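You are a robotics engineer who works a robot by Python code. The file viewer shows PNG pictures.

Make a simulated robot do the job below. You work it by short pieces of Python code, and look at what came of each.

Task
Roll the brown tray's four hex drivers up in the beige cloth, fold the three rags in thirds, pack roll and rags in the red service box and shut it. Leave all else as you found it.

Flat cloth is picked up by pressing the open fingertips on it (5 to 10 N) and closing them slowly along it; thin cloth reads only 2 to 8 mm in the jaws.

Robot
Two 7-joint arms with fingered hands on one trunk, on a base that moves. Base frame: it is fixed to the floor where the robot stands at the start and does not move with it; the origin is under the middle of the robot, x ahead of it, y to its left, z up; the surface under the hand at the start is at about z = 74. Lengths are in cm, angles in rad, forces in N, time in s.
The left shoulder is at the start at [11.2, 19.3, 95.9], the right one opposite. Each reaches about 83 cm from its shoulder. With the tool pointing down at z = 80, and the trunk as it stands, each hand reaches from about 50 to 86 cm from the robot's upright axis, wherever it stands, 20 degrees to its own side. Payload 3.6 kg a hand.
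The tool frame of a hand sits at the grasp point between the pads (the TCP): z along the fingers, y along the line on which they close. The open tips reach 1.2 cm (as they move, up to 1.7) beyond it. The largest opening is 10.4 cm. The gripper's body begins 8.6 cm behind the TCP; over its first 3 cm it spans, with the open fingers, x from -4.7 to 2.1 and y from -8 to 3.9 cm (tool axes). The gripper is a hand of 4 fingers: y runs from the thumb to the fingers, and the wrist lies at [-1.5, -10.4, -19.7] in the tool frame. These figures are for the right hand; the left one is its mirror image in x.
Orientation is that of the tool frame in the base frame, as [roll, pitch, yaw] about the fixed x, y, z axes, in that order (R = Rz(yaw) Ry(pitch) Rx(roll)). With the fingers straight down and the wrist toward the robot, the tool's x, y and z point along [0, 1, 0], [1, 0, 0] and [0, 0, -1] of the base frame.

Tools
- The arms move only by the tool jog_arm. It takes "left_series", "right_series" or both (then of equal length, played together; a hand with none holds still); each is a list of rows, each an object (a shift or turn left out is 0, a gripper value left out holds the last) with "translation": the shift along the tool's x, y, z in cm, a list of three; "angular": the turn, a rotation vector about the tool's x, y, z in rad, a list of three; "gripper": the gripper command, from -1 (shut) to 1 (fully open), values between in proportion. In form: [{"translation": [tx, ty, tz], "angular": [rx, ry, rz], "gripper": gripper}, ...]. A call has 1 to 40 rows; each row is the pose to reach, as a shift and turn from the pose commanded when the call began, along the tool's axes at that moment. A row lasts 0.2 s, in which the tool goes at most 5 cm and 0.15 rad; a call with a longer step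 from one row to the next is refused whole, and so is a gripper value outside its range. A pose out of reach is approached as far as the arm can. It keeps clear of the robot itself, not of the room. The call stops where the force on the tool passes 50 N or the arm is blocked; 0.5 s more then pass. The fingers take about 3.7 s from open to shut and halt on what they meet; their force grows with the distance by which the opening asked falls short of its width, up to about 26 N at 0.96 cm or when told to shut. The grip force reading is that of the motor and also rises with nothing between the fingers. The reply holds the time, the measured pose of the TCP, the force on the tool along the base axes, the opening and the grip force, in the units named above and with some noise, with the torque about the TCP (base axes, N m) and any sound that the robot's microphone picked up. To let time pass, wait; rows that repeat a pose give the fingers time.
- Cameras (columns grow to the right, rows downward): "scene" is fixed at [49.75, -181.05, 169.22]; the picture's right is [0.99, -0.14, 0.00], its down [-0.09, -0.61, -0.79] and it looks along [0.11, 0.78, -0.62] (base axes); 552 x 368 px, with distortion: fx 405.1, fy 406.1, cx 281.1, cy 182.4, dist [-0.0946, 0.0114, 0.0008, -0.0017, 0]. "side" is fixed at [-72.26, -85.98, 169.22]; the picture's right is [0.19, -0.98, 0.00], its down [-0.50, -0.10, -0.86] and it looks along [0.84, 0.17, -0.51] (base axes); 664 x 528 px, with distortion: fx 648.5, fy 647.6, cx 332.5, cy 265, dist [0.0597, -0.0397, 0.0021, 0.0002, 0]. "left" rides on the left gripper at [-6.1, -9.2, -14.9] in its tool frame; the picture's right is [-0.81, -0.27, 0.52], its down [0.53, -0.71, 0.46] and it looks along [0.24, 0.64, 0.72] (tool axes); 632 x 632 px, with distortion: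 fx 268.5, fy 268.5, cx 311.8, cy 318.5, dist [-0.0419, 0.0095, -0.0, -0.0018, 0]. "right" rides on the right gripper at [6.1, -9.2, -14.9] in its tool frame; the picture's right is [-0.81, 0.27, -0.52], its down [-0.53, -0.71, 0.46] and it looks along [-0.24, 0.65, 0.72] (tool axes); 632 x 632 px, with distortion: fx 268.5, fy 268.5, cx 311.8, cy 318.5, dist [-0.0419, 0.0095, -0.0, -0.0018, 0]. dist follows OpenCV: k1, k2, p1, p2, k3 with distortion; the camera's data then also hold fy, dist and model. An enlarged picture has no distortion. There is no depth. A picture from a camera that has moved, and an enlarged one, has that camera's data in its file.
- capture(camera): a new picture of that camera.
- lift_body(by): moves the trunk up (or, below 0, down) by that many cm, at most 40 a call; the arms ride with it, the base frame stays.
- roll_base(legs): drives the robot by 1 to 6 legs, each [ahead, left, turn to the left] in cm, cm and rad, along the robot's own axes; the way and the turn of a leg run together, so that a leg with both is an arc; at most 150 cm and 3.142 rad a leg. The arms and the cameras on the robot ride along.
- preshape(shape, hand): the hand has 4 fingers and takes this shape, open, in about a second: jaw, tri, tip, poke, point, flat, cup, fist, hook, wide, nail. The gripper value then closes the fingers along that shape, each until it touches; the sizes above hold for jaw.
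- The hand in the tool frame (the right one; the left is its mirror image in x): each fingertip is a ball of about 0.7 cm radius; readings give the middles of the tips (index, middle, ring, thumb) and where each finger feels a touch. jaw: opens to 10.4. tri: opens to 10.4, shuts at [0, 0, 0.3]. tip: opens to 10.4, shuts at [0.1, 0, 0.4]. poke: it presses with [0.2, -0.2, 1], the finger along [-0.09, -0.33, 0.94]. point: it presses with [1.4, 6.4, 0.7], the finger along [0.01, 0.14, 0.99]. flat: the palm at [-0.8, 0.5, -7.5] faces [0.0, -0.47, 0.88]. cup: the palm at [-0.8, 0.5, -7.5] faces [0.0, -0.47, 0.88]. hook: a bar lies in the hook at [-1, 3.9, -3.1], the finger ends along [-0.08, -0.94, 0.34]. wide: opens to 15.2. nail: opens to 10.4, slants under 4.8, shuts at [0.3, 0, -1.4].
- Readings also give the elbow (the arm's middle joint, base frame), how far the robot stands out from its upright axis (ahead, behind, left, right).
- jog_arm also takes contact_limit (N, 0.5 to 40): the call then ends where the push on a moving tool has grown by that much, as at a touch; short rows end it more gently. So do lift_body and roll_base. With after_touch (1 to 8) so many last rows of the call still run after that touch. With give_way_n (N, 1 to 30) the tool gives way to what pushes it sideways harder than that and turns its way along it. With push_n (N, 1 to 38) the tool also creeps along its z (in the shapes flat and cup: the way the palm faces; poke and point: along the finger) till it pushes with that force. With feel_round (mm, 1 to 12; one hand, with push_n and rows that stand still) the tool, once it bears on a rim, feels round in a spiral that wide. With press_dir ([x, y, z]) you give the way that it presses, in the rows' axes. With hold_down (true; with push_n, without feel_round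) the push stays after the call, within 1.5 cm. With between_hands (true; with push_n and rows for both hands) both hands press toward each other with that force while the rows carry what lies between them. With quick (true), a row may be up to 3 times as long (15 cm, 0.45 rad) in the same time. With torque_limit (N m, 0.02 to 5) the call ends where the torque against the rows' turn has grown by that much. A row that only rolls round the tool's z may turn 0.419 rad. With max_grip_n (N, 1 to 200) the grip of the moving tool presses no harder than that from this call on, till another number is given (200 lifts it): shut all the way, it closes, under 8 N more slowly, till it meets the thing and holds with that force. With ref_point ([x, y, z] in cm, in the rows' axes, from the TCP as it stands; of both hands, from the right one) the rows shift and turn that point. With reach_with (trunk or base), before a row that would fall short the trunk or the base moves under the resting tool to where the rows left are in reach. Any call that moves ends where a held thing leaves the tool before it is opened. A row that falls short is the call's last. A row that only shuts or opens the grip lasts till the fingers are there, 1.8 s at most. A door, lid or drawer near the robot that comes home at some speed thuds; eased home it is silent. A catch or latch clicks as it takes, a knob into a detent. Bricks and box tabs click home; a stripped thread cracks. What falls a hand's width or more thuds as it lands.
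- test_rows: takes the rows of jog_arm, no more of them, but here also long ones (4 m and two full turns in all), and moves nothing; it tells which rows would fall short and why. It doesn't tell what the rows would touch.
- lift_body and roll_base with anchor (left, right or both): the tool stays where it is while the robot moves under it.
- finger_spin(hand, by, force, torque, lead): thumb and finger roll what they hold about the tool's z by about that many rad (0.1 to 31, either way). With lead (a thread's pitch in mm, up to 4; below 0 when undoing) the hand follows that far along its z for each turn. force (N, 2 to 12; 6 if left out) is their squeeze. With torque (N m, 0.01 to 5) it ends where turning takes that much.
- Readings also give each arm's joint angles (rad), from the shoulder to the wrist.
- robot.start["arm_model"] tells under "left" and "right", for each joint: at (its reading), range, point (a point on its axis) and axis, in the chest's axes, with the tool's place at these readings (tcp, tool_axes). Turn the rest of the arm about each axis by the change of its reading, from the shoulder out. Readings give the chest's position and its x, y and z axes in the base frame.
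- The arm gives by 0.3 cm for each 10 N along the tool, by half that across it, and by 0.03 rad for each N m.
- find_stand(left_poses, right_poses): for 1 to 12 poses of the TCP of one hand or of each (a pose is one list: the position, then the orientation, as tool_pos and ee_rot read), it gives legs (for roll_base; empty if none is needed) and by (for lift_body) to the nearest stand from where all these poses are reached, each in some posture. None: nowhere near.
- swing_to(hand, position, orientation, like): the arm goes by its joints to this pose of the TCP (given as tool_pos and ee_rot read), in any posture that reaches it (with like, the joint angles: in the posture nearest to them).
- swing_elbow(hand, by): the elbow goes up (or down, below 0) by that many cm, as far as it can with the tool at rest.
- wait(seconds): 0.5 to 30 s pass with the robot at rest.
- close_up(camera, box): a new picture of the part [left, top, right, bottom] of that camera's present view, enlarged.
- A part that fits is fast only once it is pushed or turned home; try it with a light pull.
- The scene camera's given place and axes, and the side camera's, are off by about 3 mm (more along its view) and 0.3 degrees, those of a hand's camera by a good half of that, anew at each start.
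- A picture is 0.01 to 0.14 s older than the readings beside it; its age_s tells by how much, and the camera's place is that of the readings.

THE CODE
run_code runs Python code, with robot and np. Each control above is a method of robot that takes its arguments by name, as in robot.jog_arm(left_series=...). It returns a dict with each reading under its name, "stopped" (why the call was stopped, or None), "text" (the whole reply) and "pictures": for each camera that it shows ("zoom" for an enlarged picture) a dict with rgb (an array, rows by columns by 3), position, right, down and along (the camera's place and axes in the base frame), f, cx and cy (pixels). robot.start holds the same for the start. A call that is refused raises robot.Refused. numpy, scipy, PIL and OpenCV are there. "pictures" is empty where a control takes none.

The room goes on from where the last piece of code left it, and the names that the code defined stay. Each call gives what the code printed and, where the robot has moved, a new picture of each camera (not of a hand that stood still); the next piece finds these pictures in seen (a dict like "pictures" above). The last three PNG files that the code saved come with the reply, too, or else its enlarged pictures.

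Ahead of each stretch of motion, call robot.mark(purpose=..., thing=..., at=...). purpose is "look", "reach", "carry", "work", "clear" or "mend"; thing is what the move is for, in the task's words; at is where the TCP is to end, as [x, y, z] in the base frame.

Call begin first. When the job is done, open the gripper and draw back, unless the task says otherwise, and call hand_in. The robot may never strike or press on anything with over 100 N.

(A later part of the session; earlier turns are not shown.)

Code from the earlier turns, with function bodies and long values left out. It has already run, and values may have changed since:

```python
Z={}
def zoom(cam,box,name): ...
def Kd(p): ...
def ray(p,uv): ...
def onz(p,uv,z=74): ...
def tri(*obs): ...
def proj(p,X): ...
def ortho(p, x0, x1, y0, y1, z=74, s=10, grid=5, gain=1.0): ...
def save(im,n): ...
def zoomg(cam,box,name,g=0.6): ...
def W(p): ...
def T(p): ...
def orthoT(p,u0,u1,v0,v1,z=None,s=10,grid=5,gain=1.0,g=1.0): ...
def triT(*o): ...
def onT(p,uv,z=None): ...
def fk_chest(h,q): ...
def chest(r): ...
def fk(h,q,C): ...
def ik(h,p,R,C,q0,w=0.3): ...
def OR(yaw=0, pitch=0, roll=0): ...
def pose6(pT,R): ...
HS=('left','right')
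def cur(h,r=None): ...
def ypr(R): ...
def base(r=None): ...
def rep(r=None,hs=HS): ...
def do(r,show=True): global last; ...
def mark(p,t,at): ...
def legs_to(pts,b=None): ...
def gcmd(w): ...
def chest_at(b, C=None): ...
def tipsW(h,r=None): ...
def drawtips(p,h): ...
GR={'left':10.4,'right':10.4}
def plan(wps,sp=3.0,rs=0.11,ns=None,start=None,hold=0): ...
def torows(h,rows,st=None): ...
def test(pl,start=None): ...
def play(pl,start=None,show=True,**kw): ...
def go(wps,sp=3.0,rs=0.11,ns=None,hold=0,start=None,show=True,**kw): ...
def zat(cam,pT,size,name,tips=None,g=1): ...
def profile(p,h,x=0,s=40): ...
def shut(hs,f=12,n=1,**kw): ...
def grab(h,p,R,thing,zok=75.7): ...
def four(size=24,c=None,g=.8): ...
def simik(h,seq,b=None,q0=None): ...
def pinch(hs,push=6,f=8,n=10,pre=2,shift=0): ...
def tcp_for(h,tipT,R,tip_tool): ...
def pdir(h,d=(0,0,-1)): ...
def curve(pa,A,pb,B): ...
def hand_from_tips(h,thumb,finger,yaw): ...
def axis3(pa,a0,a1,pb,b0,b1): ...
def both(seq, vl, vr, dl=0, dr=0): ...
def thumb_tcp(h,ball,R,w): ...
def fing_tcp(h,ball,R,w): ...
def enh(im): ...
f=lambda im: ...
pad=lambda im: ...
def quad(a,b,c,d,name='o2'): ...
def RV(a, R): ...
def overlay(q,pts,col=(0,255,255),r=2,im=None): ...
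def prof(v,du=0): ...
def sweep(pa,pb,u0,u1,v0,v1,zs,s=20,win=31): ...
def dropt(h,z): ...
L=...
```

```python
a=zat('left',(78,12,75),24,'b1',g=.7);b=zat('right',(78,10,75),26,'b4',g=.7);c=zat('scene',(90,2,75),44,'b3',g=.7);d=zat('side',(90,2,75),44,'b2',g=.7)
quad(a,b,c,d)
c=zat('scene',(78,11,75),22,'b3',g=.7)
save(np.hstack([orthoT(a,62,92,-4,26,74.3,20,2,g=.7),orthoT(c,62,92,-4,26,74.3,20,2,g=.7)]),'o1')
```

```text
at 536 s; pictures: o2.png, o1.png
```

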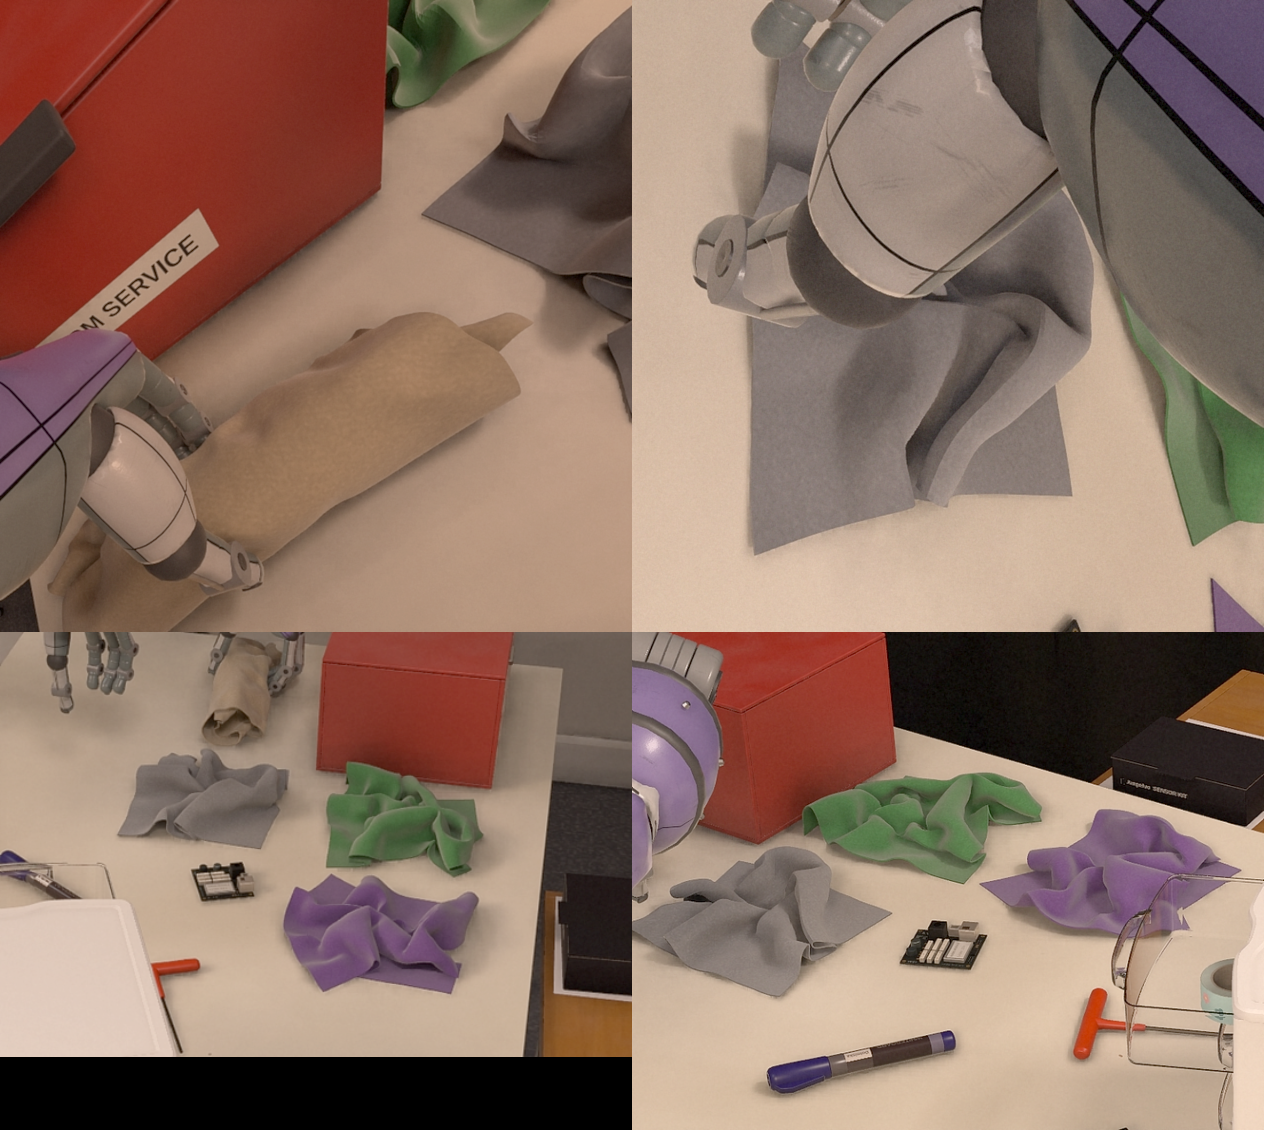

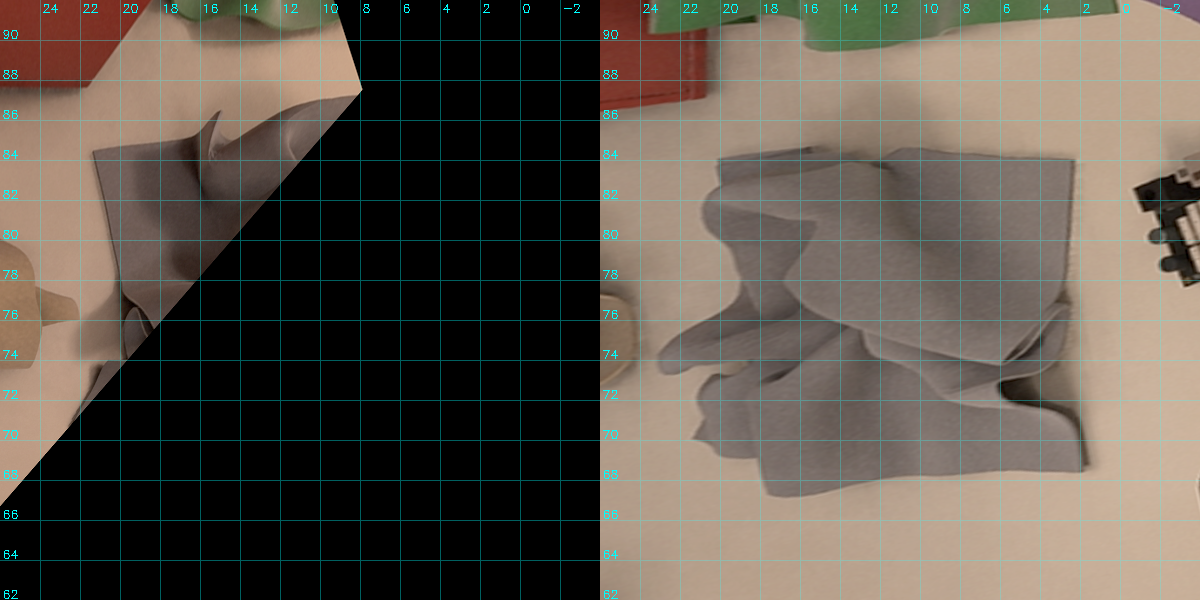

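```python
simik('left',[([75.5,38.5,82.5],OR(-3,5)),([72.5,27,84],OR(-25,0)),([72.5,20,79],OR(-35)),([72.5,20,75.2],OR(-35)),([74,22,90],OR(-35)),([74,24,98],OR(-35))])
simik('right',[([72.3,3.9,79],OR(25)),([72.3,3.9,75.2],OR(25)),([74,3,90],OR(25)),([74,3,98],OR(25))])
for b in([10,38.7,0],[6,38.7,0]):
    print(b)
    simik('left',[([62,40,98],OR(-30)),([53,50,97],OR(-25,-15)),([60,50,90],OR(-25,-15)),([70.5,50,79.5],OR(-25,-10)),([65.5,50,76],OR(-25)),([56.5,50,75.2],OR(-25))],b=b)
    simik('right',[([62,19,98],OR(25)),([53,29,97],OR(25,-15)),([60,29,90],OR(25,-15)),([70.5,29,79.5],OR(25,-10)),([65.5,29,76],OR(25)),([56.5,29,75.2],OR(25))],b=b)
```

```text
l [75.5 38.5 82.5] [-3.  5.  0.] q [ 1.85  0.43 -1.35  1.87  0.6  -1.53  1.29] err 0.0 0.00 elb [56. 68. 98.] wr [ 63.  41. 101.]
  l [72.5 27.  84. ] [-25.  -0.   0.] q [ 1.91  0.18 -1.35  1.69  0.78 -1.42  1.01] err 0.0 0.00 elb [58. 61. 99.] wr [ 64.  33. 104.]
  l [72.5 20.  79. ] [-35.  -0.   0.] q [ 1.85  0.01 -1.42  1.44  0.76 -1.22  0.85] err 0.0 0.00 elb [57. 55. 97.] wr [65. 27. 99.]
  l [72.5 20.  75.2] [-35.  -0.   0.] q [ 1.79  0.   -1.46  1.4   0.71 -1.15  0.85] err 0.0 0.00 elb [56. 55. 95.] wr [65. 27. 95.]
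  l [74 22 90] [-35.  -0.   0.] q [ 2.03  0.04 -1.28  1.47  0.94 -1.37  0.76] err 0.0 0.00 elb [ 58.  56. 103.] wr [ 66.  29. 110.]
  l [74 24 98] [-35.  -0.   0.] q [ 2.16  0.06 -1.17  1.46  1.07 -1.48  0.71] err 0.0 0.00 elb [ 59.  57. 107.] wr [ 66.  31. 118.]
  r [72.3  3.9 79. ] [25. -0.  0.] q [ 1.56  1.33 -1.09  1.77  1.44 -0.84 -0.05] err 0.0 0.00 elb [ 36. -10. 102.] wr [63. -2. 99.]
  r [72.3  3.9 75.2] [25. -0.  0.] q [ 1.5   1.31 -1.12  1.73  1.41 -0.75 -0.06] err 0.0 0.00 elb [ 36. -10. 101.] wr [63. -2. 95.]
  r [74  3 90] [25. -0.  0.] q [ 1.78  1.3  -0.98  1.7   1.54 -1.15 -0.08] err 0.0 0.00 elb [ 38. -10. 104.] wr [ 65.  -3. 110.]
  r [74  3 98] [25. -0.  0.] q [ 1.96  1.23 -0.93  1.64  1.57 -1.37 -0.06] err 0.0 0.00 elb [ 40.  -9. 105.] wr [ 65.  -3. 118.]
[10, 38.7, 0]
  l [62 40 98] [-30.  -0.   0.] q [ 2.09  0.54 -1.09  1.95  1.18 -1.57  0.78] err 0.0 0.00 elb [ 47.  72. 105.] wr [ 54.  47. 118.]
  l [53 50 97] [-25. -15.   0.] q [ 2.1   0.8  -1.02  2.18  1.5  -1.77  0.87] err 0.0 0.00 elb [ 42.  79. 106.] wr [ 49.  53. 119.]
  l [60 50 90] [-25. -15.   0.] q [ 1.97  0.77 -1.14  1.97  1.29 -1.6   0.69] err 0.0 0.00 elb [ 43.  78. 103.] wr [ 56.  53. 112.]
  l [70.5 50.  79.5] [-25. -10.   0.] q [ 1.83  0.64 -1.24  1.57  1.09 -1.26  0.45] err 0.0 0.00 elb [44. 74. 98.] wr [ 65.  54. 101.]
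  l [65.5 50.  76. ] [-25.  -0.   0.] q [ 1.64  0.82 -1.23  1.91  0.83 -1.09  0.66] err 0.0 0.00 elb [39. 79. 95.] wr [57. 56. 96.]
  l [56.5 50.  75.2] [-25.  -0.   0.] q [ 1.52  0.96 -1.24  2.25  0.67 -1.17  0.87] err 0.0 0.00 elb [35. 82. 95.] wr [48. 56. 95.]
  r [62 19 98] [25. -0.  0.] q [ 2.02  1.06 -0.99  2.03  1.39 -1.44  0.49] err 0.0 0.00 elb [ 36.  -7. 105.] wr [ 53.  13. 118.]
  r [53 29 97] [ 25. -15.   0.] q [ 2.17  0.76 -1.11  2.16  1.51 -1.73  0.92] err 0.0 0.00 elb [ 43.  -0. 107.] wr [ 49.  26. 119.]
  r [60 29 90] [ 25. -15.   0.] q [ 2.04  0.73 -1.22  1.96  1.31 -1.57  0.74] err 0.0 0.00 elb [ 44.   1. 104.] wr [ 56.  26. 112.]
  r [70.5 29.  79.5] [ 25. -10.  -0.] q [ 1.89  0.61 -1.32  1.56  1.11 -1.23  0.51] err 0.0 0.00 elb [45.  4. 99.] wr [ 65.  25. 101.]
  r [65.5 29.  76. ] [25. -0.  0.] q [ 1.7   0.79 -1.32  1.91  0.82 -1.09  0.74] err 0.0 0.00 elb [41. -1. 96.] wr [57. 23. 96.]
  r [56.5 29.  75.2] [25. -0.  0.] q [ 1.59  0.91 -1.34  2.25  0.65 -1.19  0.94] err 0.0 0.00 elb [37. -4. 95.] wr [48. 23. 95.]
[6, 38.7, 0]
  l [62 40 98] [-30.  -0.   0.] q [ 2.1   0.5  -1.1   1.79  1.17 -1.51  0.67] err 0.0 0.00 elb [ 43.  71. 105.] wr [ 54.  47. 118.]
  l [53 50 97] [-25. -15.   0.] q [ 2.1   0.76 -1.05  2.02  1.45 -1.75  0.76] err 0.0 0.00 elb [ 39.  77. 106.] wr [ 49.  53. 119.]
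  l [60 50 90] [-25. -15.   0.] q [ 1.99  0.7  -1.15  1.8   1.28 -1.57  0.58] err 0.0 0.00 elb [ 40.  76. 103.] wr [ 56.  53. 112.]
  l [70.5 50.  79.5] [-25. -10.   0.] q [ 1.86  0.54 -1.23  1.34  1.13 -1.22  0.32] err 0.0 0.00 elb [42. 72. 99.] wr [ 65.  54. 101.]
  l [65.5 50.  76. ] [-25.  -0.   0.] q [ 1.67  0.74 -1.22  1.74  0.89 -1.06  0.55] err 0.0 0.00 elb [37. 77. 95.] wr [57. 56. 96.]
  l [56.5 50.  75.2] [-25.  -0.   0.] q [ 1.55  0.9  -1.22  2.1   0.73 -1.13  0.77] err 0.0 0.00 elb [33. 81. 95.] wr [48. 56. 95.]
  r [62 19 98] [25. -0.  0.] q [ 2.05  0.97 -1.04  1.86  1.36 -1.42  0.41] err 0.0 0.00 elb [ 34.  -5. 105.] wr [ 53.  13. 118.]
  r [53 29 97] [ 25. -15.   0.] q [ 2.17  0.73 -1.14  2.01  1.46 -1.7   0.81] err 0.0 0.00 elb [ 40.   1. 107.] wr [ 49.  26. 119.]
  r [60 29 90] [ 25. -15.   0.] q [ 2.06  0.67 -1.24  1.79  1.3  -1.53  0.63] err 0.0 0.00 elb [ 41.   2. 104.] wr [ 56.  26. 112.]
  r [70.5 29.  79.5] [ 25. -10.  -0.] q [ 1.91  0.51 -1.32  1.33  1.15 -1.19  0.37] err 0.0 0.00 elb [ 43.   6. 100.] wr [ 65.  25. 101.]
  r [65.5 29.  76. ] [25. -0.  0.] q [ 1.73  0.71 -1.3   1.73  0.88 -1.04  0.63] err 0.0 0.00 elb [38.  1. 96.] wr [57. 23. 96.]
  r [56.5 29.  75.2] [25. -0.  0.] q [ 1.63  0.86 -1.31  2.1   0.71 -1.14  0.85] err 0.0 0.00 elb [34. -2. 95.] wr [48. 23. 95.]
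at 536 s; pictures: none, as the robot has not moved
```

```python
pl_,Rl_=cur('left')
mark('clear','roll',[75.2,38.9,82.5])
GR['left']=5.2
r=go({'left':[([76.6,38.9,76.3],RV(13,OR(-1)),7.0),([76.2,38.9,76.6],RV(9,OR(-1)),8.8),([75.6,38.9,79],RV(0,OR(-2)),9.4),([75.0,38.6,82.5],OR(-4,5),9.0)]},ns=[4,4,3,3])
if not r['stopped']:
    mark('reach','grey rag',[71.8,20.5,80])
    r=go({'left':[([72.5,29,84],OR(-22,3),6),([71.5,20.8,80.5],OR(-35),3.6)],'right':[([67.5,7,83],OR(45),3.9),([71.5,3.9,79.5],OR(22),3.6)]},sp=3,rs=.1)
qs=[zat('left',(73,19,75),16,'b1',g=.6),zat('right',(72,4,75),16,'b4',g=.6),zat('scene',(76,36,76),18,'b3',g=.7),zat('right',(73,20,75),14,'b2',g=.6)]
quad({'im':overlay(qs[0],dropt('left',74.3),r=3)},{'im':overlay(qs[1],dropt('right',74.3),r=3)},qs[2],{'im':overlay(qs[3],dropt('left',74.3),r=3)})
pl=robot.capture(camera='left')['pictures']['left'];pr=robot.capture(camera='right')['pictures']['right']
save(np.hstack([orthoT(pl,62,90,-4,28,74.2,19,2,g=.6),orthoT(pr,62,90,-4,28,74.2,19,2,g=.6)]),'o1')
```

```text
t 539.1 stopped: None | base [18.52 38.73 -0.11] chest z 107.46
  l [74.94 38.66 82.56] ypr [-3.9  5.1 -0. ] w 9.13 gf 0.1 F [ 0.08 -0.5   0.  ] elb [55. 69. 98.] q [ 1.87  0.45 -1.38  1.9   0.61 -1.52  1.3 ]
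  > ["left joints allow a turn about the tool's z of: [3.491, -2.094]"]
t 541.7 stopped: None | base [18.52 38.73 -0.11] chest z 107.46
  l [71.51 20.78 80.43] ypr [-34.9  -0.2  -0.2] w 3.71 gf 0.1 F [-0.07 -0.67 -0.1 ] elb [57. 56. 98.] q [ 1.89  0.04 -1.43  1.52  0.79 -1.25  0.89]
  r [71.53  3.88 79.48] ypr [22.1  0.  -0. ] w 3.67 gf 0.2 F [0.5  0.08 0.5 ] elb [ 35. -11. 102.] q [ 1.55  1.37 -1.09  1.82  1.39 -0.83  0.06]
  > ["left joints allow a turn about the tool's z of: [1.571, -1.222]", "right joints allow a turn about the tool's z of: [2.793, -2.793]"]
at 542 s; pictures: scene, right, left, side, o2.png, o1.png
```

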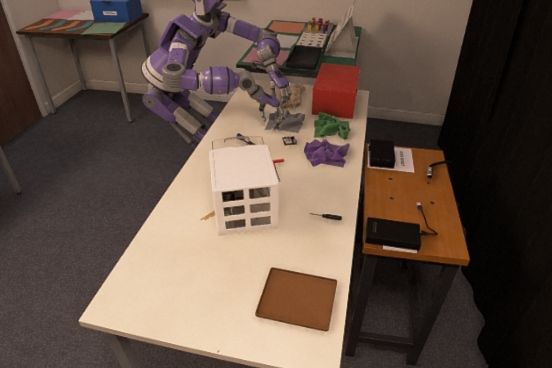

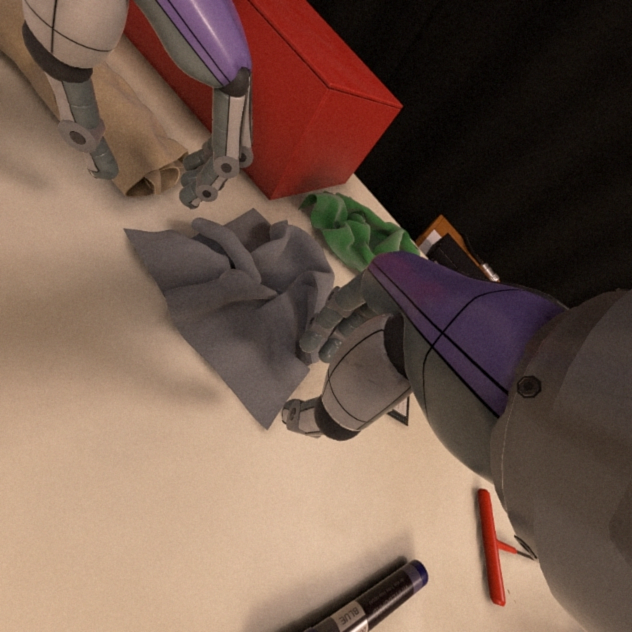

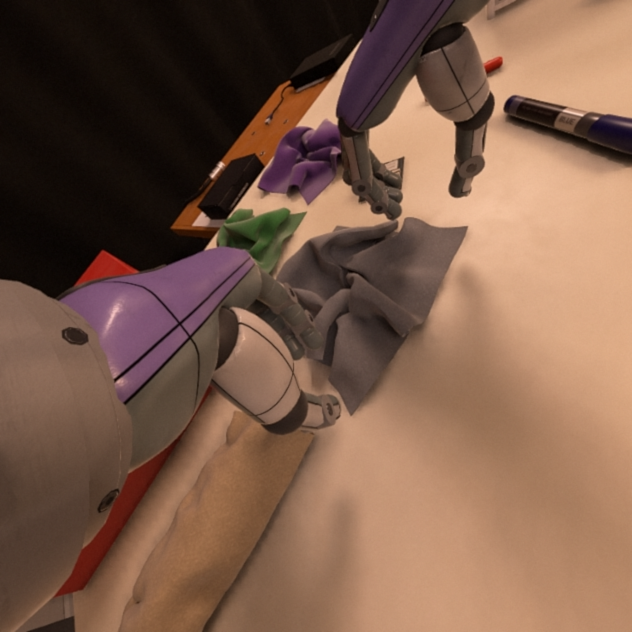

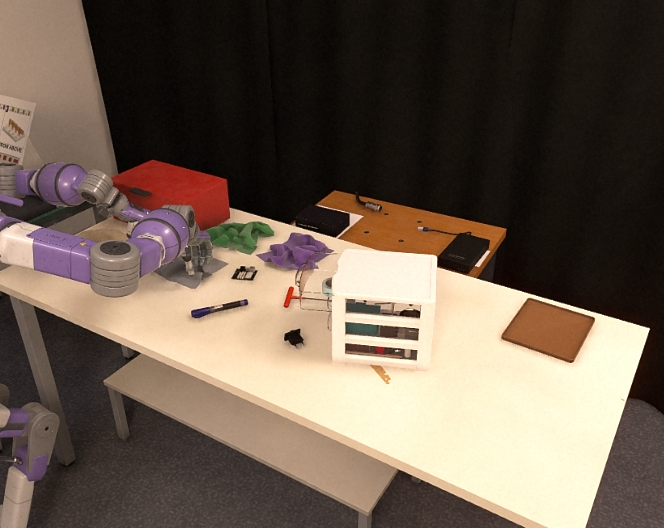

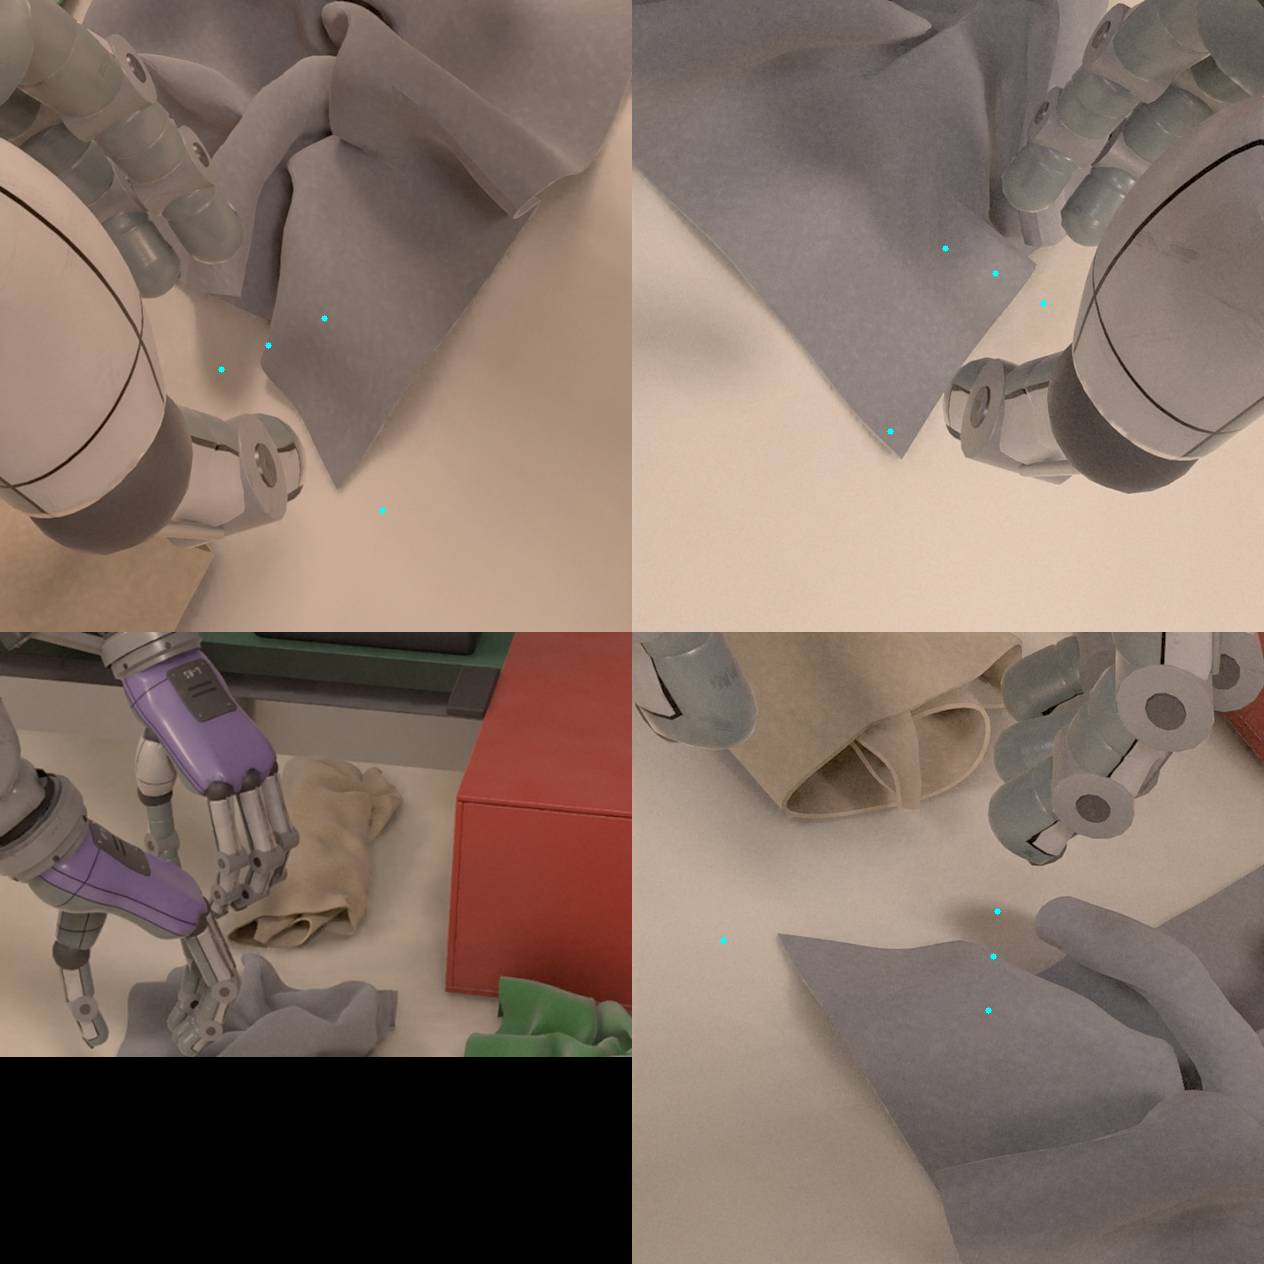

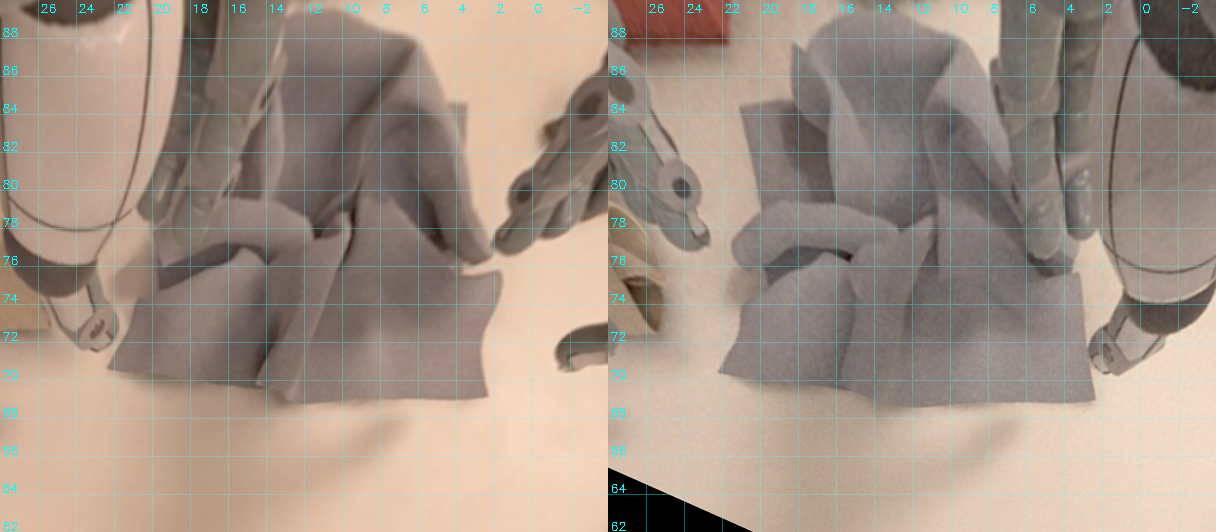

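```python
RL=OR(-46);RR=OR(18)
pL=thumb_tcp('left',[71.15,21.25,75.15],RL,3.0);pR=thumb_tcp('right',[69.8,3.4,75.15],RR,3.2);print(pL,pR)
mark('reach','grey rag',pL)
r=go({'left':[(pL+[0,0,2],RL,3.0),(pL,RL,3.0)],'right':[(pR+[0,0,2],RR,3.2),(pR,RR,3.2)]},ns=[3,3],contact_limit=5)
r=pinch(HS,push=5,n=8)
pl_,_=cur('left');pr_,_=cur('right')
mark('work','grey rag',pl_+[0,0,4])
r=go({'left':[(pl_+[0,0,.5],RL,0),(pl_+[0,0,4],RL,0)],'right':[(pr_+[0,0,.5],RR,0),(pr_+[0,0,4],RR,0)]},ns=[2,3],max_grip_n=12)
quad(zat('left',(73,19,78),16,'b1',g=.6),zat('right',(72,4,78),16,'b4',g=.6),zat('left',(72,5,78),16,'b3',g=.6),zat('right',(73,19,78),14,'b2',g=.6))
```

```text
[72.7  19.65 75.48] [72.02  4.12 75.48]
t 544.3 stopped: None | base [18.52 38.73 -0.11] chest z 107.52
  l [72.69 19.62 75.52] ypr [-46.3   0.2   0.2] w 3.12 gf 0.0 F [ 0.18 -0.78  0.2 ] elb [57. 55. 96.] q [ 1.83  0.02 -1.48  1.36  0.86 -1.02  0.61]
  r [71.98  4.1  75.51] ypr [17.8 -0.1  0. ] w 3.28 gf 0.2 F [ 0.54 -0.01  0.3 ] elb [ 36. -10. 101.] q [ 1.49  1.32 -1.12  1.8   1.24 -0.76  0.2 ]
  > ["left joints allow a turn about the tool's z of: [1.222, -1.222]", "right joints allow a turn about the tool's z of: [2.793, -2.793]"]
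t 547.8 stopped: None | base [18.52 38.73 -0.11] chest z 107.53
  l [72.66 19.63 75.19] ypr [-46.3   0.4   0.1] w 1.15 gf 7.8 F [ 0.07 -1.04  4.9 ] elb [57. 55. 96.] q [ 1.82  0.02 -1.48  1.36  0.85 -1.01  0.61]
  r [72.03  4.17 75.1 ] ypr [17.8  0.2 -0.1] w 1.26 gf 7.6 F [ 0.36 -0.4   6.  ] elb [ 36. -10. 101.] q [ 1.48  1.32 -1.12  1.79  1.23 -0.74  0.21]
  > ['left_mean force: [-0.13, -1.23, 4.23]', 'right_mean force: [0.87, -0.37, 4.15]', "left joints allow a turn about the tool's z of: [1.047, -1.222]", "right joints allow a turn about the tool's z of: [2.793, -2.793]"]
t 549.6 stopped: None | base [18.52 38.73 -0.11] chest z 107.52
  l [72.69 19.68 78.95] ypr [-45.9  -0.3   0. ] w 0.91 gf 12.1 F [ 0.09 -0.82 -0.2 ] elb [57. 56. 98.] q [ 1.88  0.02 -1.43  1.39  0.9  -1.1   0.61]
  r [72.01  4.12 78.82] ypr [17.8 -0.   0. ] w 0.8 gf 11.7 F [0.63 0.02 0.2 ] elb [ 36. -11. 102.] q [ 1.52  1.35 -1.07  1.83  1.28 -0.84  0.2 ]
  > ["left joints allow a turn about the tool's z of: [1.222, -1.222]", "right joints allow a turn about the tool's z of: [2.793, -2.793]"]
at 553 s; pictures: scene, right, left, side, o2.png
```

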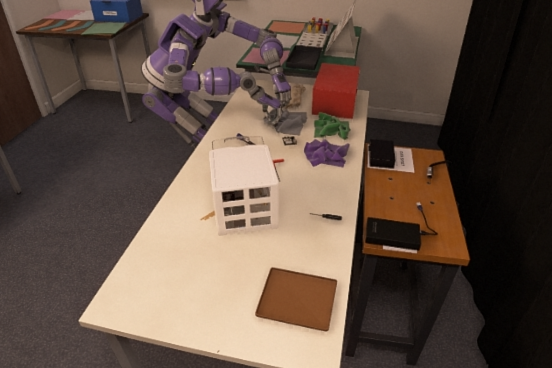

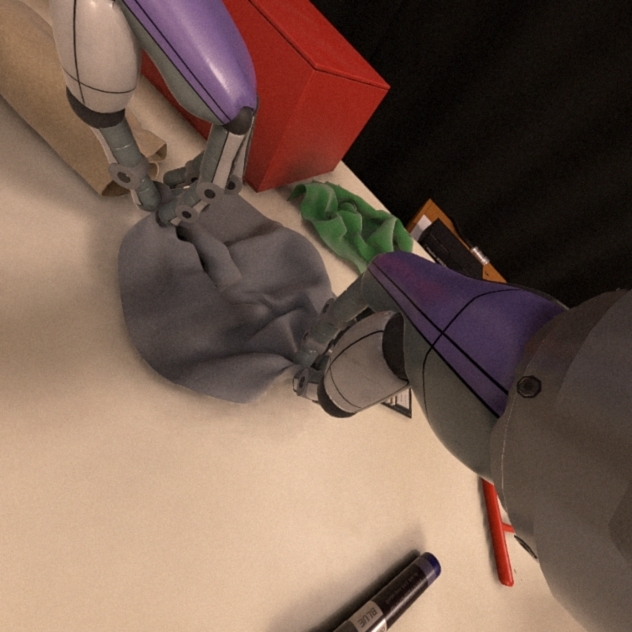

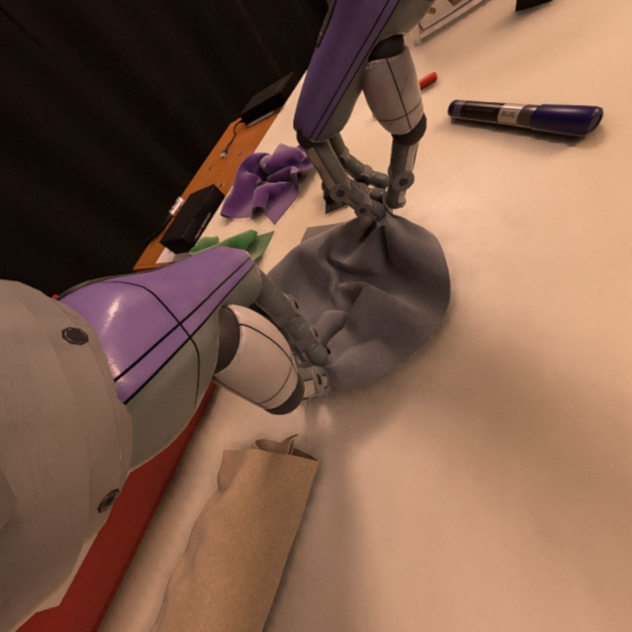

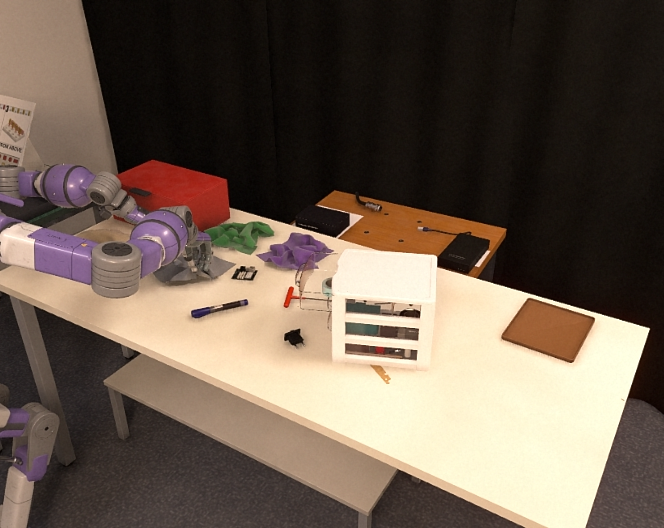

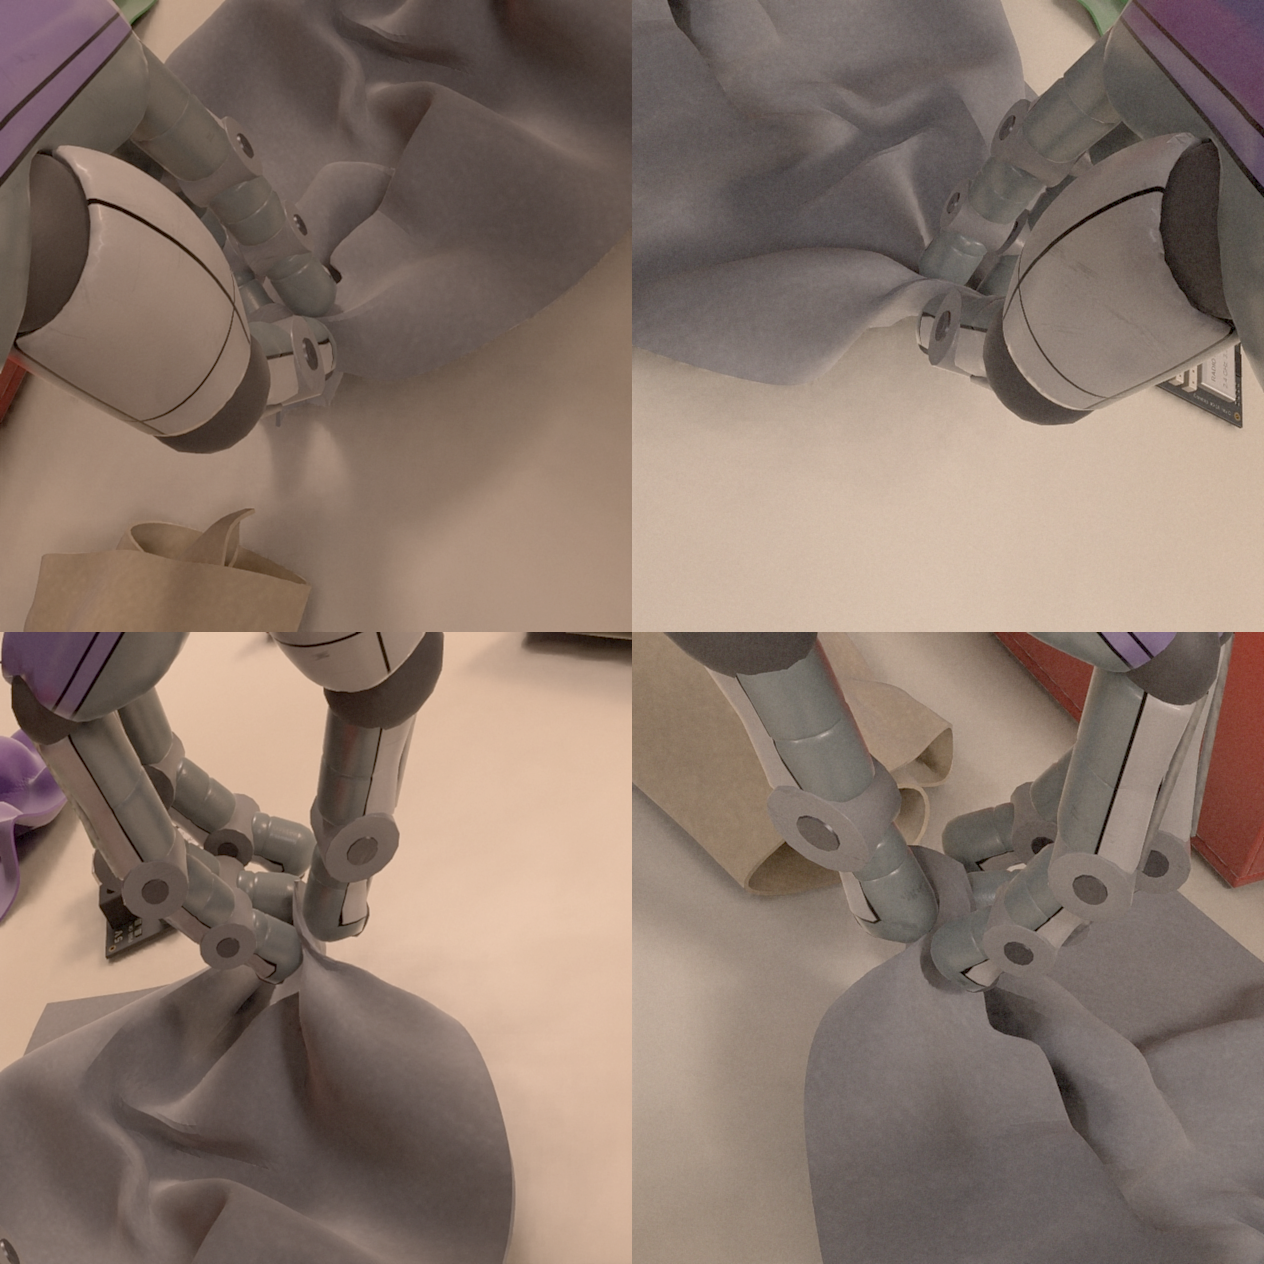

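```python
L=[([70,21.3,87],OR(-38),0),([65,23.3,99],OR(-30),0)];Rr=[([69.6,3.4,87],OR(22),0),([65,3.8,99],OR(25),0)]
simik('left',[(a,b) for a,b,c in L]);simik('right',[(a,b) for a,b,c in Rr])
mark('work','grey rag',L[-1][0])
r=go({'left':L,'right':Rr},sp=2.4,max_grip_n=12)
quad(zat('left',(66,12,90),36,'b1',g=.6),zat('right',(66,14,90),36,'b4',g=.6),zat('scene',(66,13,87),32,'b3',g=.7),zat('side',(66,13,87),34,'b2',g=.7))
```

```text
l [70.  21.3 87. ] [-38.  -0.   0.] q [ 1.99  0.07 -1.36  1.62  0.91 -1.34  0.85] err 0.0 0.00 elb [ 58.  57. 101.] wr [ 63.  29. 107.]
  l [65.  23.3 99. ] [-30.  -0.   0.] q [ 2.2   0.05 -1.2   1.78  1.07 -1.66  1.08] err 0.0 0.00 elb [ 59.  57. 108.] wr [ 57.  30. 119.]
  r [69.6  3.4 87. ] [22. -0.  0.] q [ 1.63  1.45 -0.97  1.91  1.5  -1.    0.06] err 0.0 0.00 elb [ 33. -11. 105.] wr [ 60.  -2. 107.]
  r [65.   3.8 99. ] [25. -0.  0.] q [ 1.83  1.51 -0.8   1.97  1.7  -1.33  0.05] err 0.0 0.00 elb [ 32. -12. 107.] wr [ 56.  -2. 119.]
t 556.3 stopped: None | base [18.52 38.73 -0.11] chest z 107.44
  l [64.93 23.26 99.05] ypr [-30.2   0.3   0.1] w 0.91 gf 12.0 F [-0.19 -0.92 -0.4 ] elb [ 59.  57. 108.] q [ 2.2   0.05 -1.19  1.78  1.07 -1.66  1.08]
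  r [65.07  3.83 99.  ] ypr [25.3 -0.4  0. ] w 0.55 gf 11.9 F [ 0.54 -0.01  0.1 ] elb [ 32. -12. 107.] q [ 1.8   1.5  -0.76  1.97  1.7  -1.35  0.04]
  > ["left joints allow a turn about the tool's z of: [2.269, -1.571]", "right joints allow a turn about the tool's z of: [1.222, -2.443]"]
at 560 s; pictures: scene, right, left, side, o2.png
```

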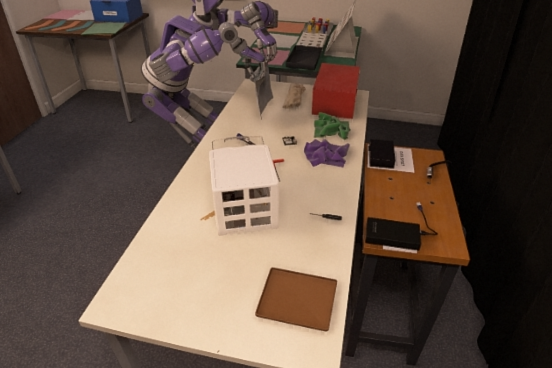

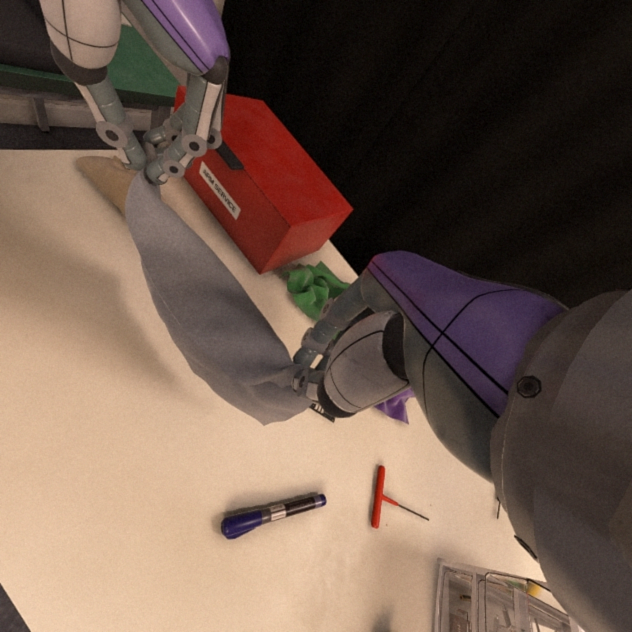

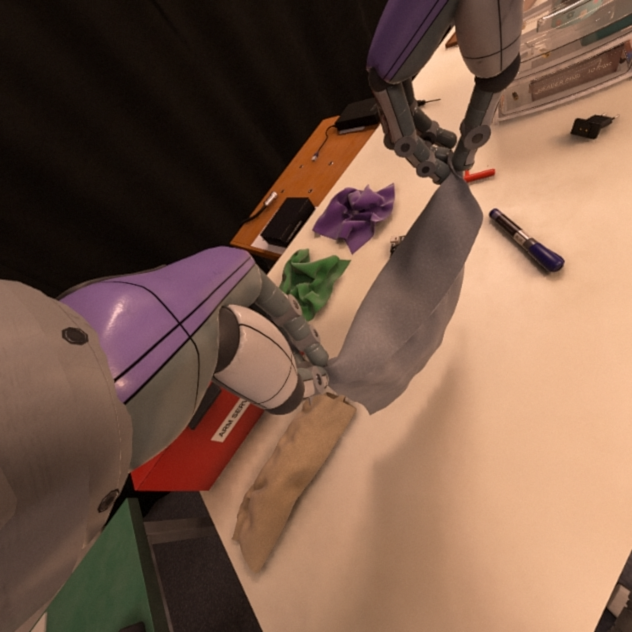

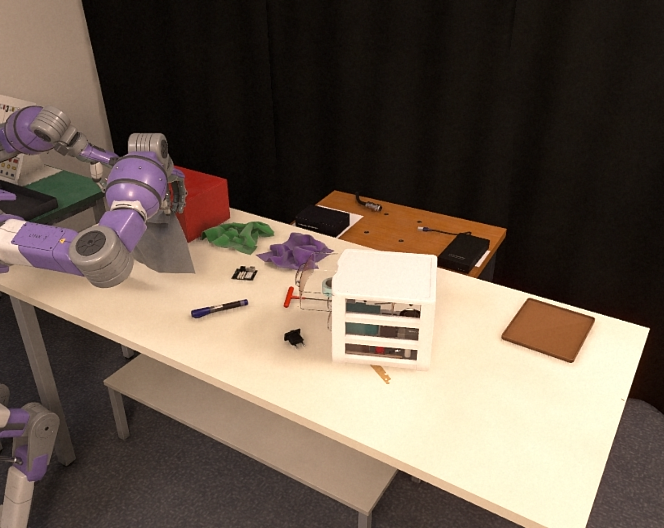

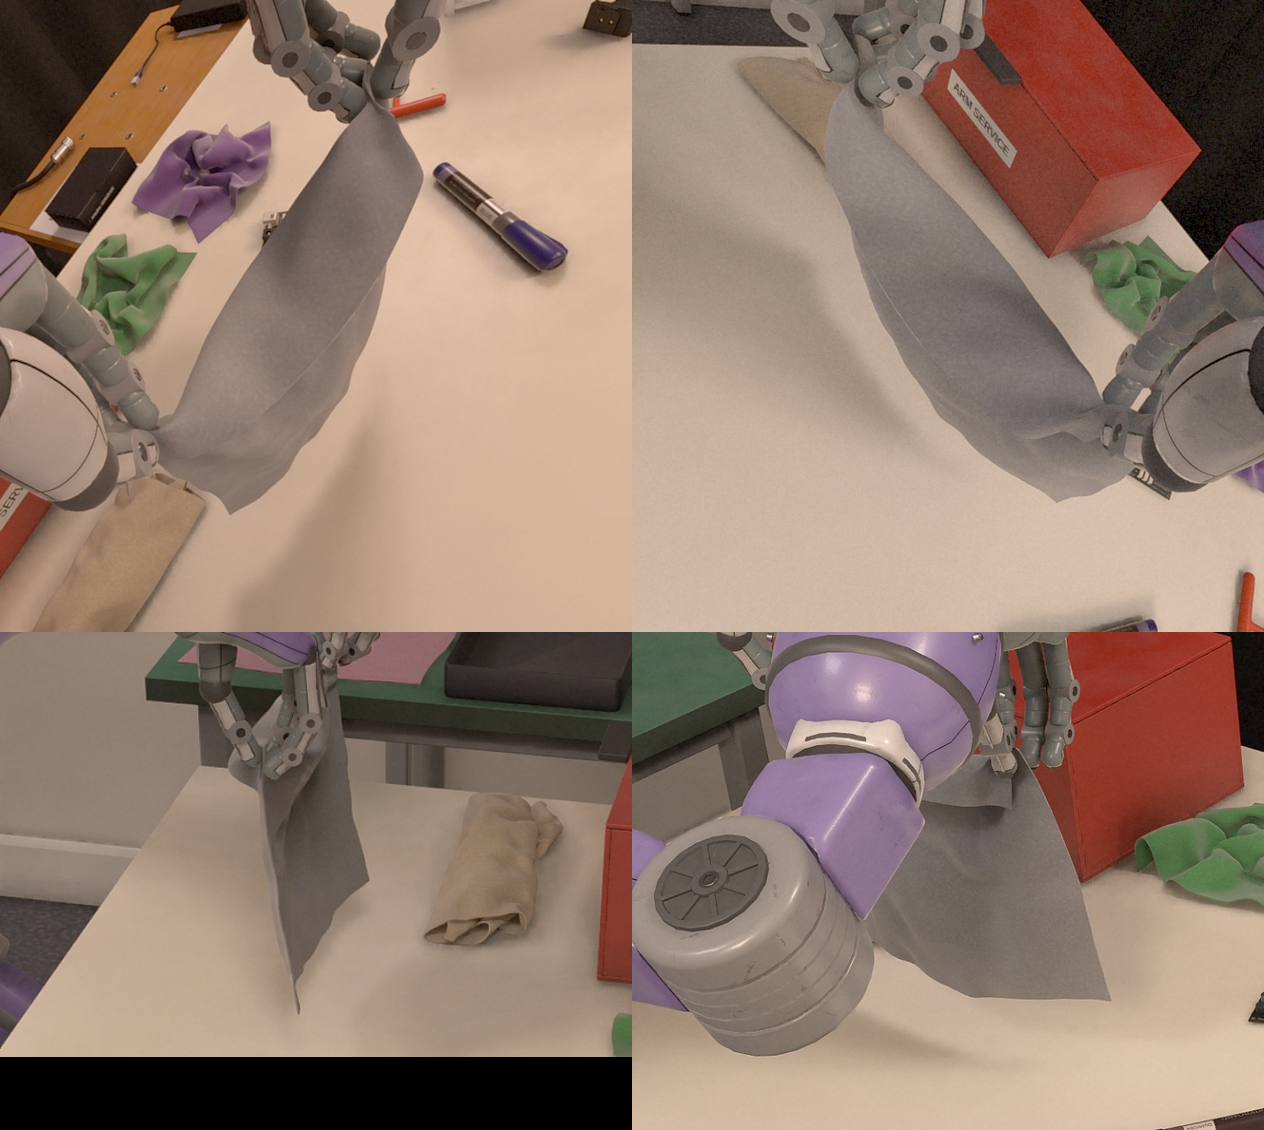

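```python
def qpix(name,x,y,col,row,rowy=632):
    # montage pixel -> pixel of that zoom picture
    q=Z[name];s=q['rgb'].shape[1]/632
    return (q,((x-632*col)*s,(y-rowy*row)*s))
BL=triT(qpix('b1',231,514,0,0),qpix('b3',368,880,0,1));BR=triT(qpix('b4',1058,502,1,0),qpix('b3',298,1013,0,1),qpix('b2',1110,1000,1,1))
print(BL,BR,np.linalg.norm(BL[0]-BR[0]))
print('lip corner R',triT(qpix('b1',422,175,0,0),qpix('b2',1012,808,1,1)))
```

```text
(array([67.58, 24.44, 79.53]), array([0.35, 0.35])) (array([67.77,  0.5 , 80.52]), array([0.41, 0.43, 0.33])) 23.9676256514158
lip corner R (array([63.66,  4.48, 95.07]), array([1.09, 1.09]))
at 560 s; pictures: none, as the robot has not moved
```

```python
mark('carry','grey rag',[54,23.3,99])
r=do(robot.roll_base(legs=[[-11,0,0]]))
def pair(seq,vc,sep,yl=-28,yr=25):
    # seq: (u,z,lean toward +u,width[,dv]) for both hands
    L=[];Rr=[]
    for s in seq:
        u,z,a,w=s[:4];dv=s[4] if len(s)>4 else 0;sp=s[5] if len(s)>5 else 0
        L.append(([u,vc+dv+sep/2+sp,z],RV(a,OR(yl)),w));Rr.append(([u,vc+dv-sep/2-sp,z],RV(a,OR(yr)),w))
    return {'left':L,'right':Rr}
def chk(wp,b=None):
    for h in wp: simik(h,[(a[0],a[1]) for a in wp[h]],b=b)
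wp=pair([(51,98,6,0,-13),(48.5,96.3,10,0,-2),(49,95.3,10,0),(53,92.8,10,0),(58,88.8,8,0),(64.5,84,5,0),(71,79.8,0,0)],39.5,19.9)
chk(wp)
```

```text
t 561.7 stopped: None | base [ 7.37 38.61 -0.23] chest z 107.44
  l [53.57 23.19 99.04] ypr [-29.8   0.3   0.1] w 0.91 gf 11.8 F [-0.   -0.85 -0.4 ] elb [ 47.  57. 108.] q [ 2.2   0.05 -1.19  1.78  1.06 -1.67  1.09]
  r [53.57  3.76 99.07] ypr [25.2 -0.2  0. ] w 0.55 gf 12.5 F [ 0.54 -0.01  0.2 ] elb [ 20. -12. 107.] q [ 1.8   1.5  -0.76  1.97  1.7  -1.35  0.04]
  l [51.   36.45 98.  ] [-28.  -5.  -3.] q [ 2.11  0.44 -1.06  2.11  1.27 -1.74  1.08] err 0.0 0.00 elb [ 45.  69. 106.] wr [ 45.  43. 119.]
  l [48.5  47.45 96.3 ] [-28.  -9.  -5.] q [ 1.98  0.81 -0.92  2.3   1.45 -1.69  0.93] err 0.0 0.00 elb [ 39.  79. 104.] wr [ 44.  54. 117.]
  l [49.   49.45 95.3 ] [-28.  -9.  -5.] q [ 1.94  0.89 -0.91  2.3   1.44 -1.65  0.86] err 0.0 0.00 elb [ 37.  81. 103.] wr [ 44.  56. 116.]
  l [53.   49.45 92.8 ] [-28.  -9.  -5.] q [ 1.89  0.86 -0.96  2.18  1.35 -1.59  0.75] err 0.0 0.00 elb [ 38.  80. 102.] wr [ 48.  56. 114.]
  l [58.   49.45 88.8 ] [-28.  -7.  -4.] q [ 1.82  0.82 -1.02  2.03  1.22 -1.47  0.63] err 0.0 0.00 elb [ 38.  79. 100.] wr [ 52.  56. 110.]
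  l [64.5  49.45 84.  ] [-28.  -4.  -2.] q [ 1.77  0.74 -1.08  1.8   1.1  -1.3   0.48] err 0.0 0.00 elb [39. 77. 98.] wr [ 58.  56. 104.]
  l [71.   49.45 79.8 ] [-28.  -0.   0.] q [ 1.73  0.64 -1.12  1.54  1.01 -1.11  0.34] err 0.0 0.00 elb [41. 74. 96.] wr [ 62.  56. 100.]
  r [51.   16.55 98.  ] [25. -5.  3.] q [ 1.93  1.23 -0.82  2.21  1.57 -1.54  0.53] err 0.0 0.00 elb [ 28.  -9. 105.] wr [ 44.  11. 119.]
  r [48.5  27.55 96.3 ] [25. -9.  4.] q [ 2.02  0.89 -0.95  2.31  1.47 -1.66  0.93] err 0.0 0.00 elb [ 37.  -4. 105.] wr [ 43.  22. 117.]
  r [49.   29.55 95.3 ] [25. -9.  4.] q [ 2.01  0.83 -1.    2.3   1.41 -1.66  0.98] err 0.0 0.00 elb [ 39.  -2. 104.] wr [ 44.  24. 116.]
  r [53.   29.55 92.8 ] [25. -9.  4.] q [ 1.96  0.81 -1.05  2.18  1.32 -1.59  0.86] err 0.0 0.00 elb [ 39.  -1. 103.] wr [ 48.  24. 114.]
  r [58.   29.55 88.8 ] [25. -7.  3.] q [ 1.89  0.77 -1.11  2.03  1.18 -1.47  0.75] err 0.0 0.00 elb [ 39.  -1. 101.] wr [ 52.  24. 110.]
  r [64.5  29.55 84.  ] [25. -5.  2.] q [ 1.83  0.7  -1.17  1.8   1.06 -1.3   0.6 ] err 0.0 0.00 elb [40.  1. 99.] wr [ 57.  24. 104.]
  r [71.   29.55 79.8 ] [25. -0.  0.] q [ 1.79  0.6  -1.21  1.55  0.97 -1.11  0.48] err 0.0 0.00 elb [41.  4. 97.] wr [ 62.  24. 100.]
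at 562 s; pictures: scene, right, left, side
```

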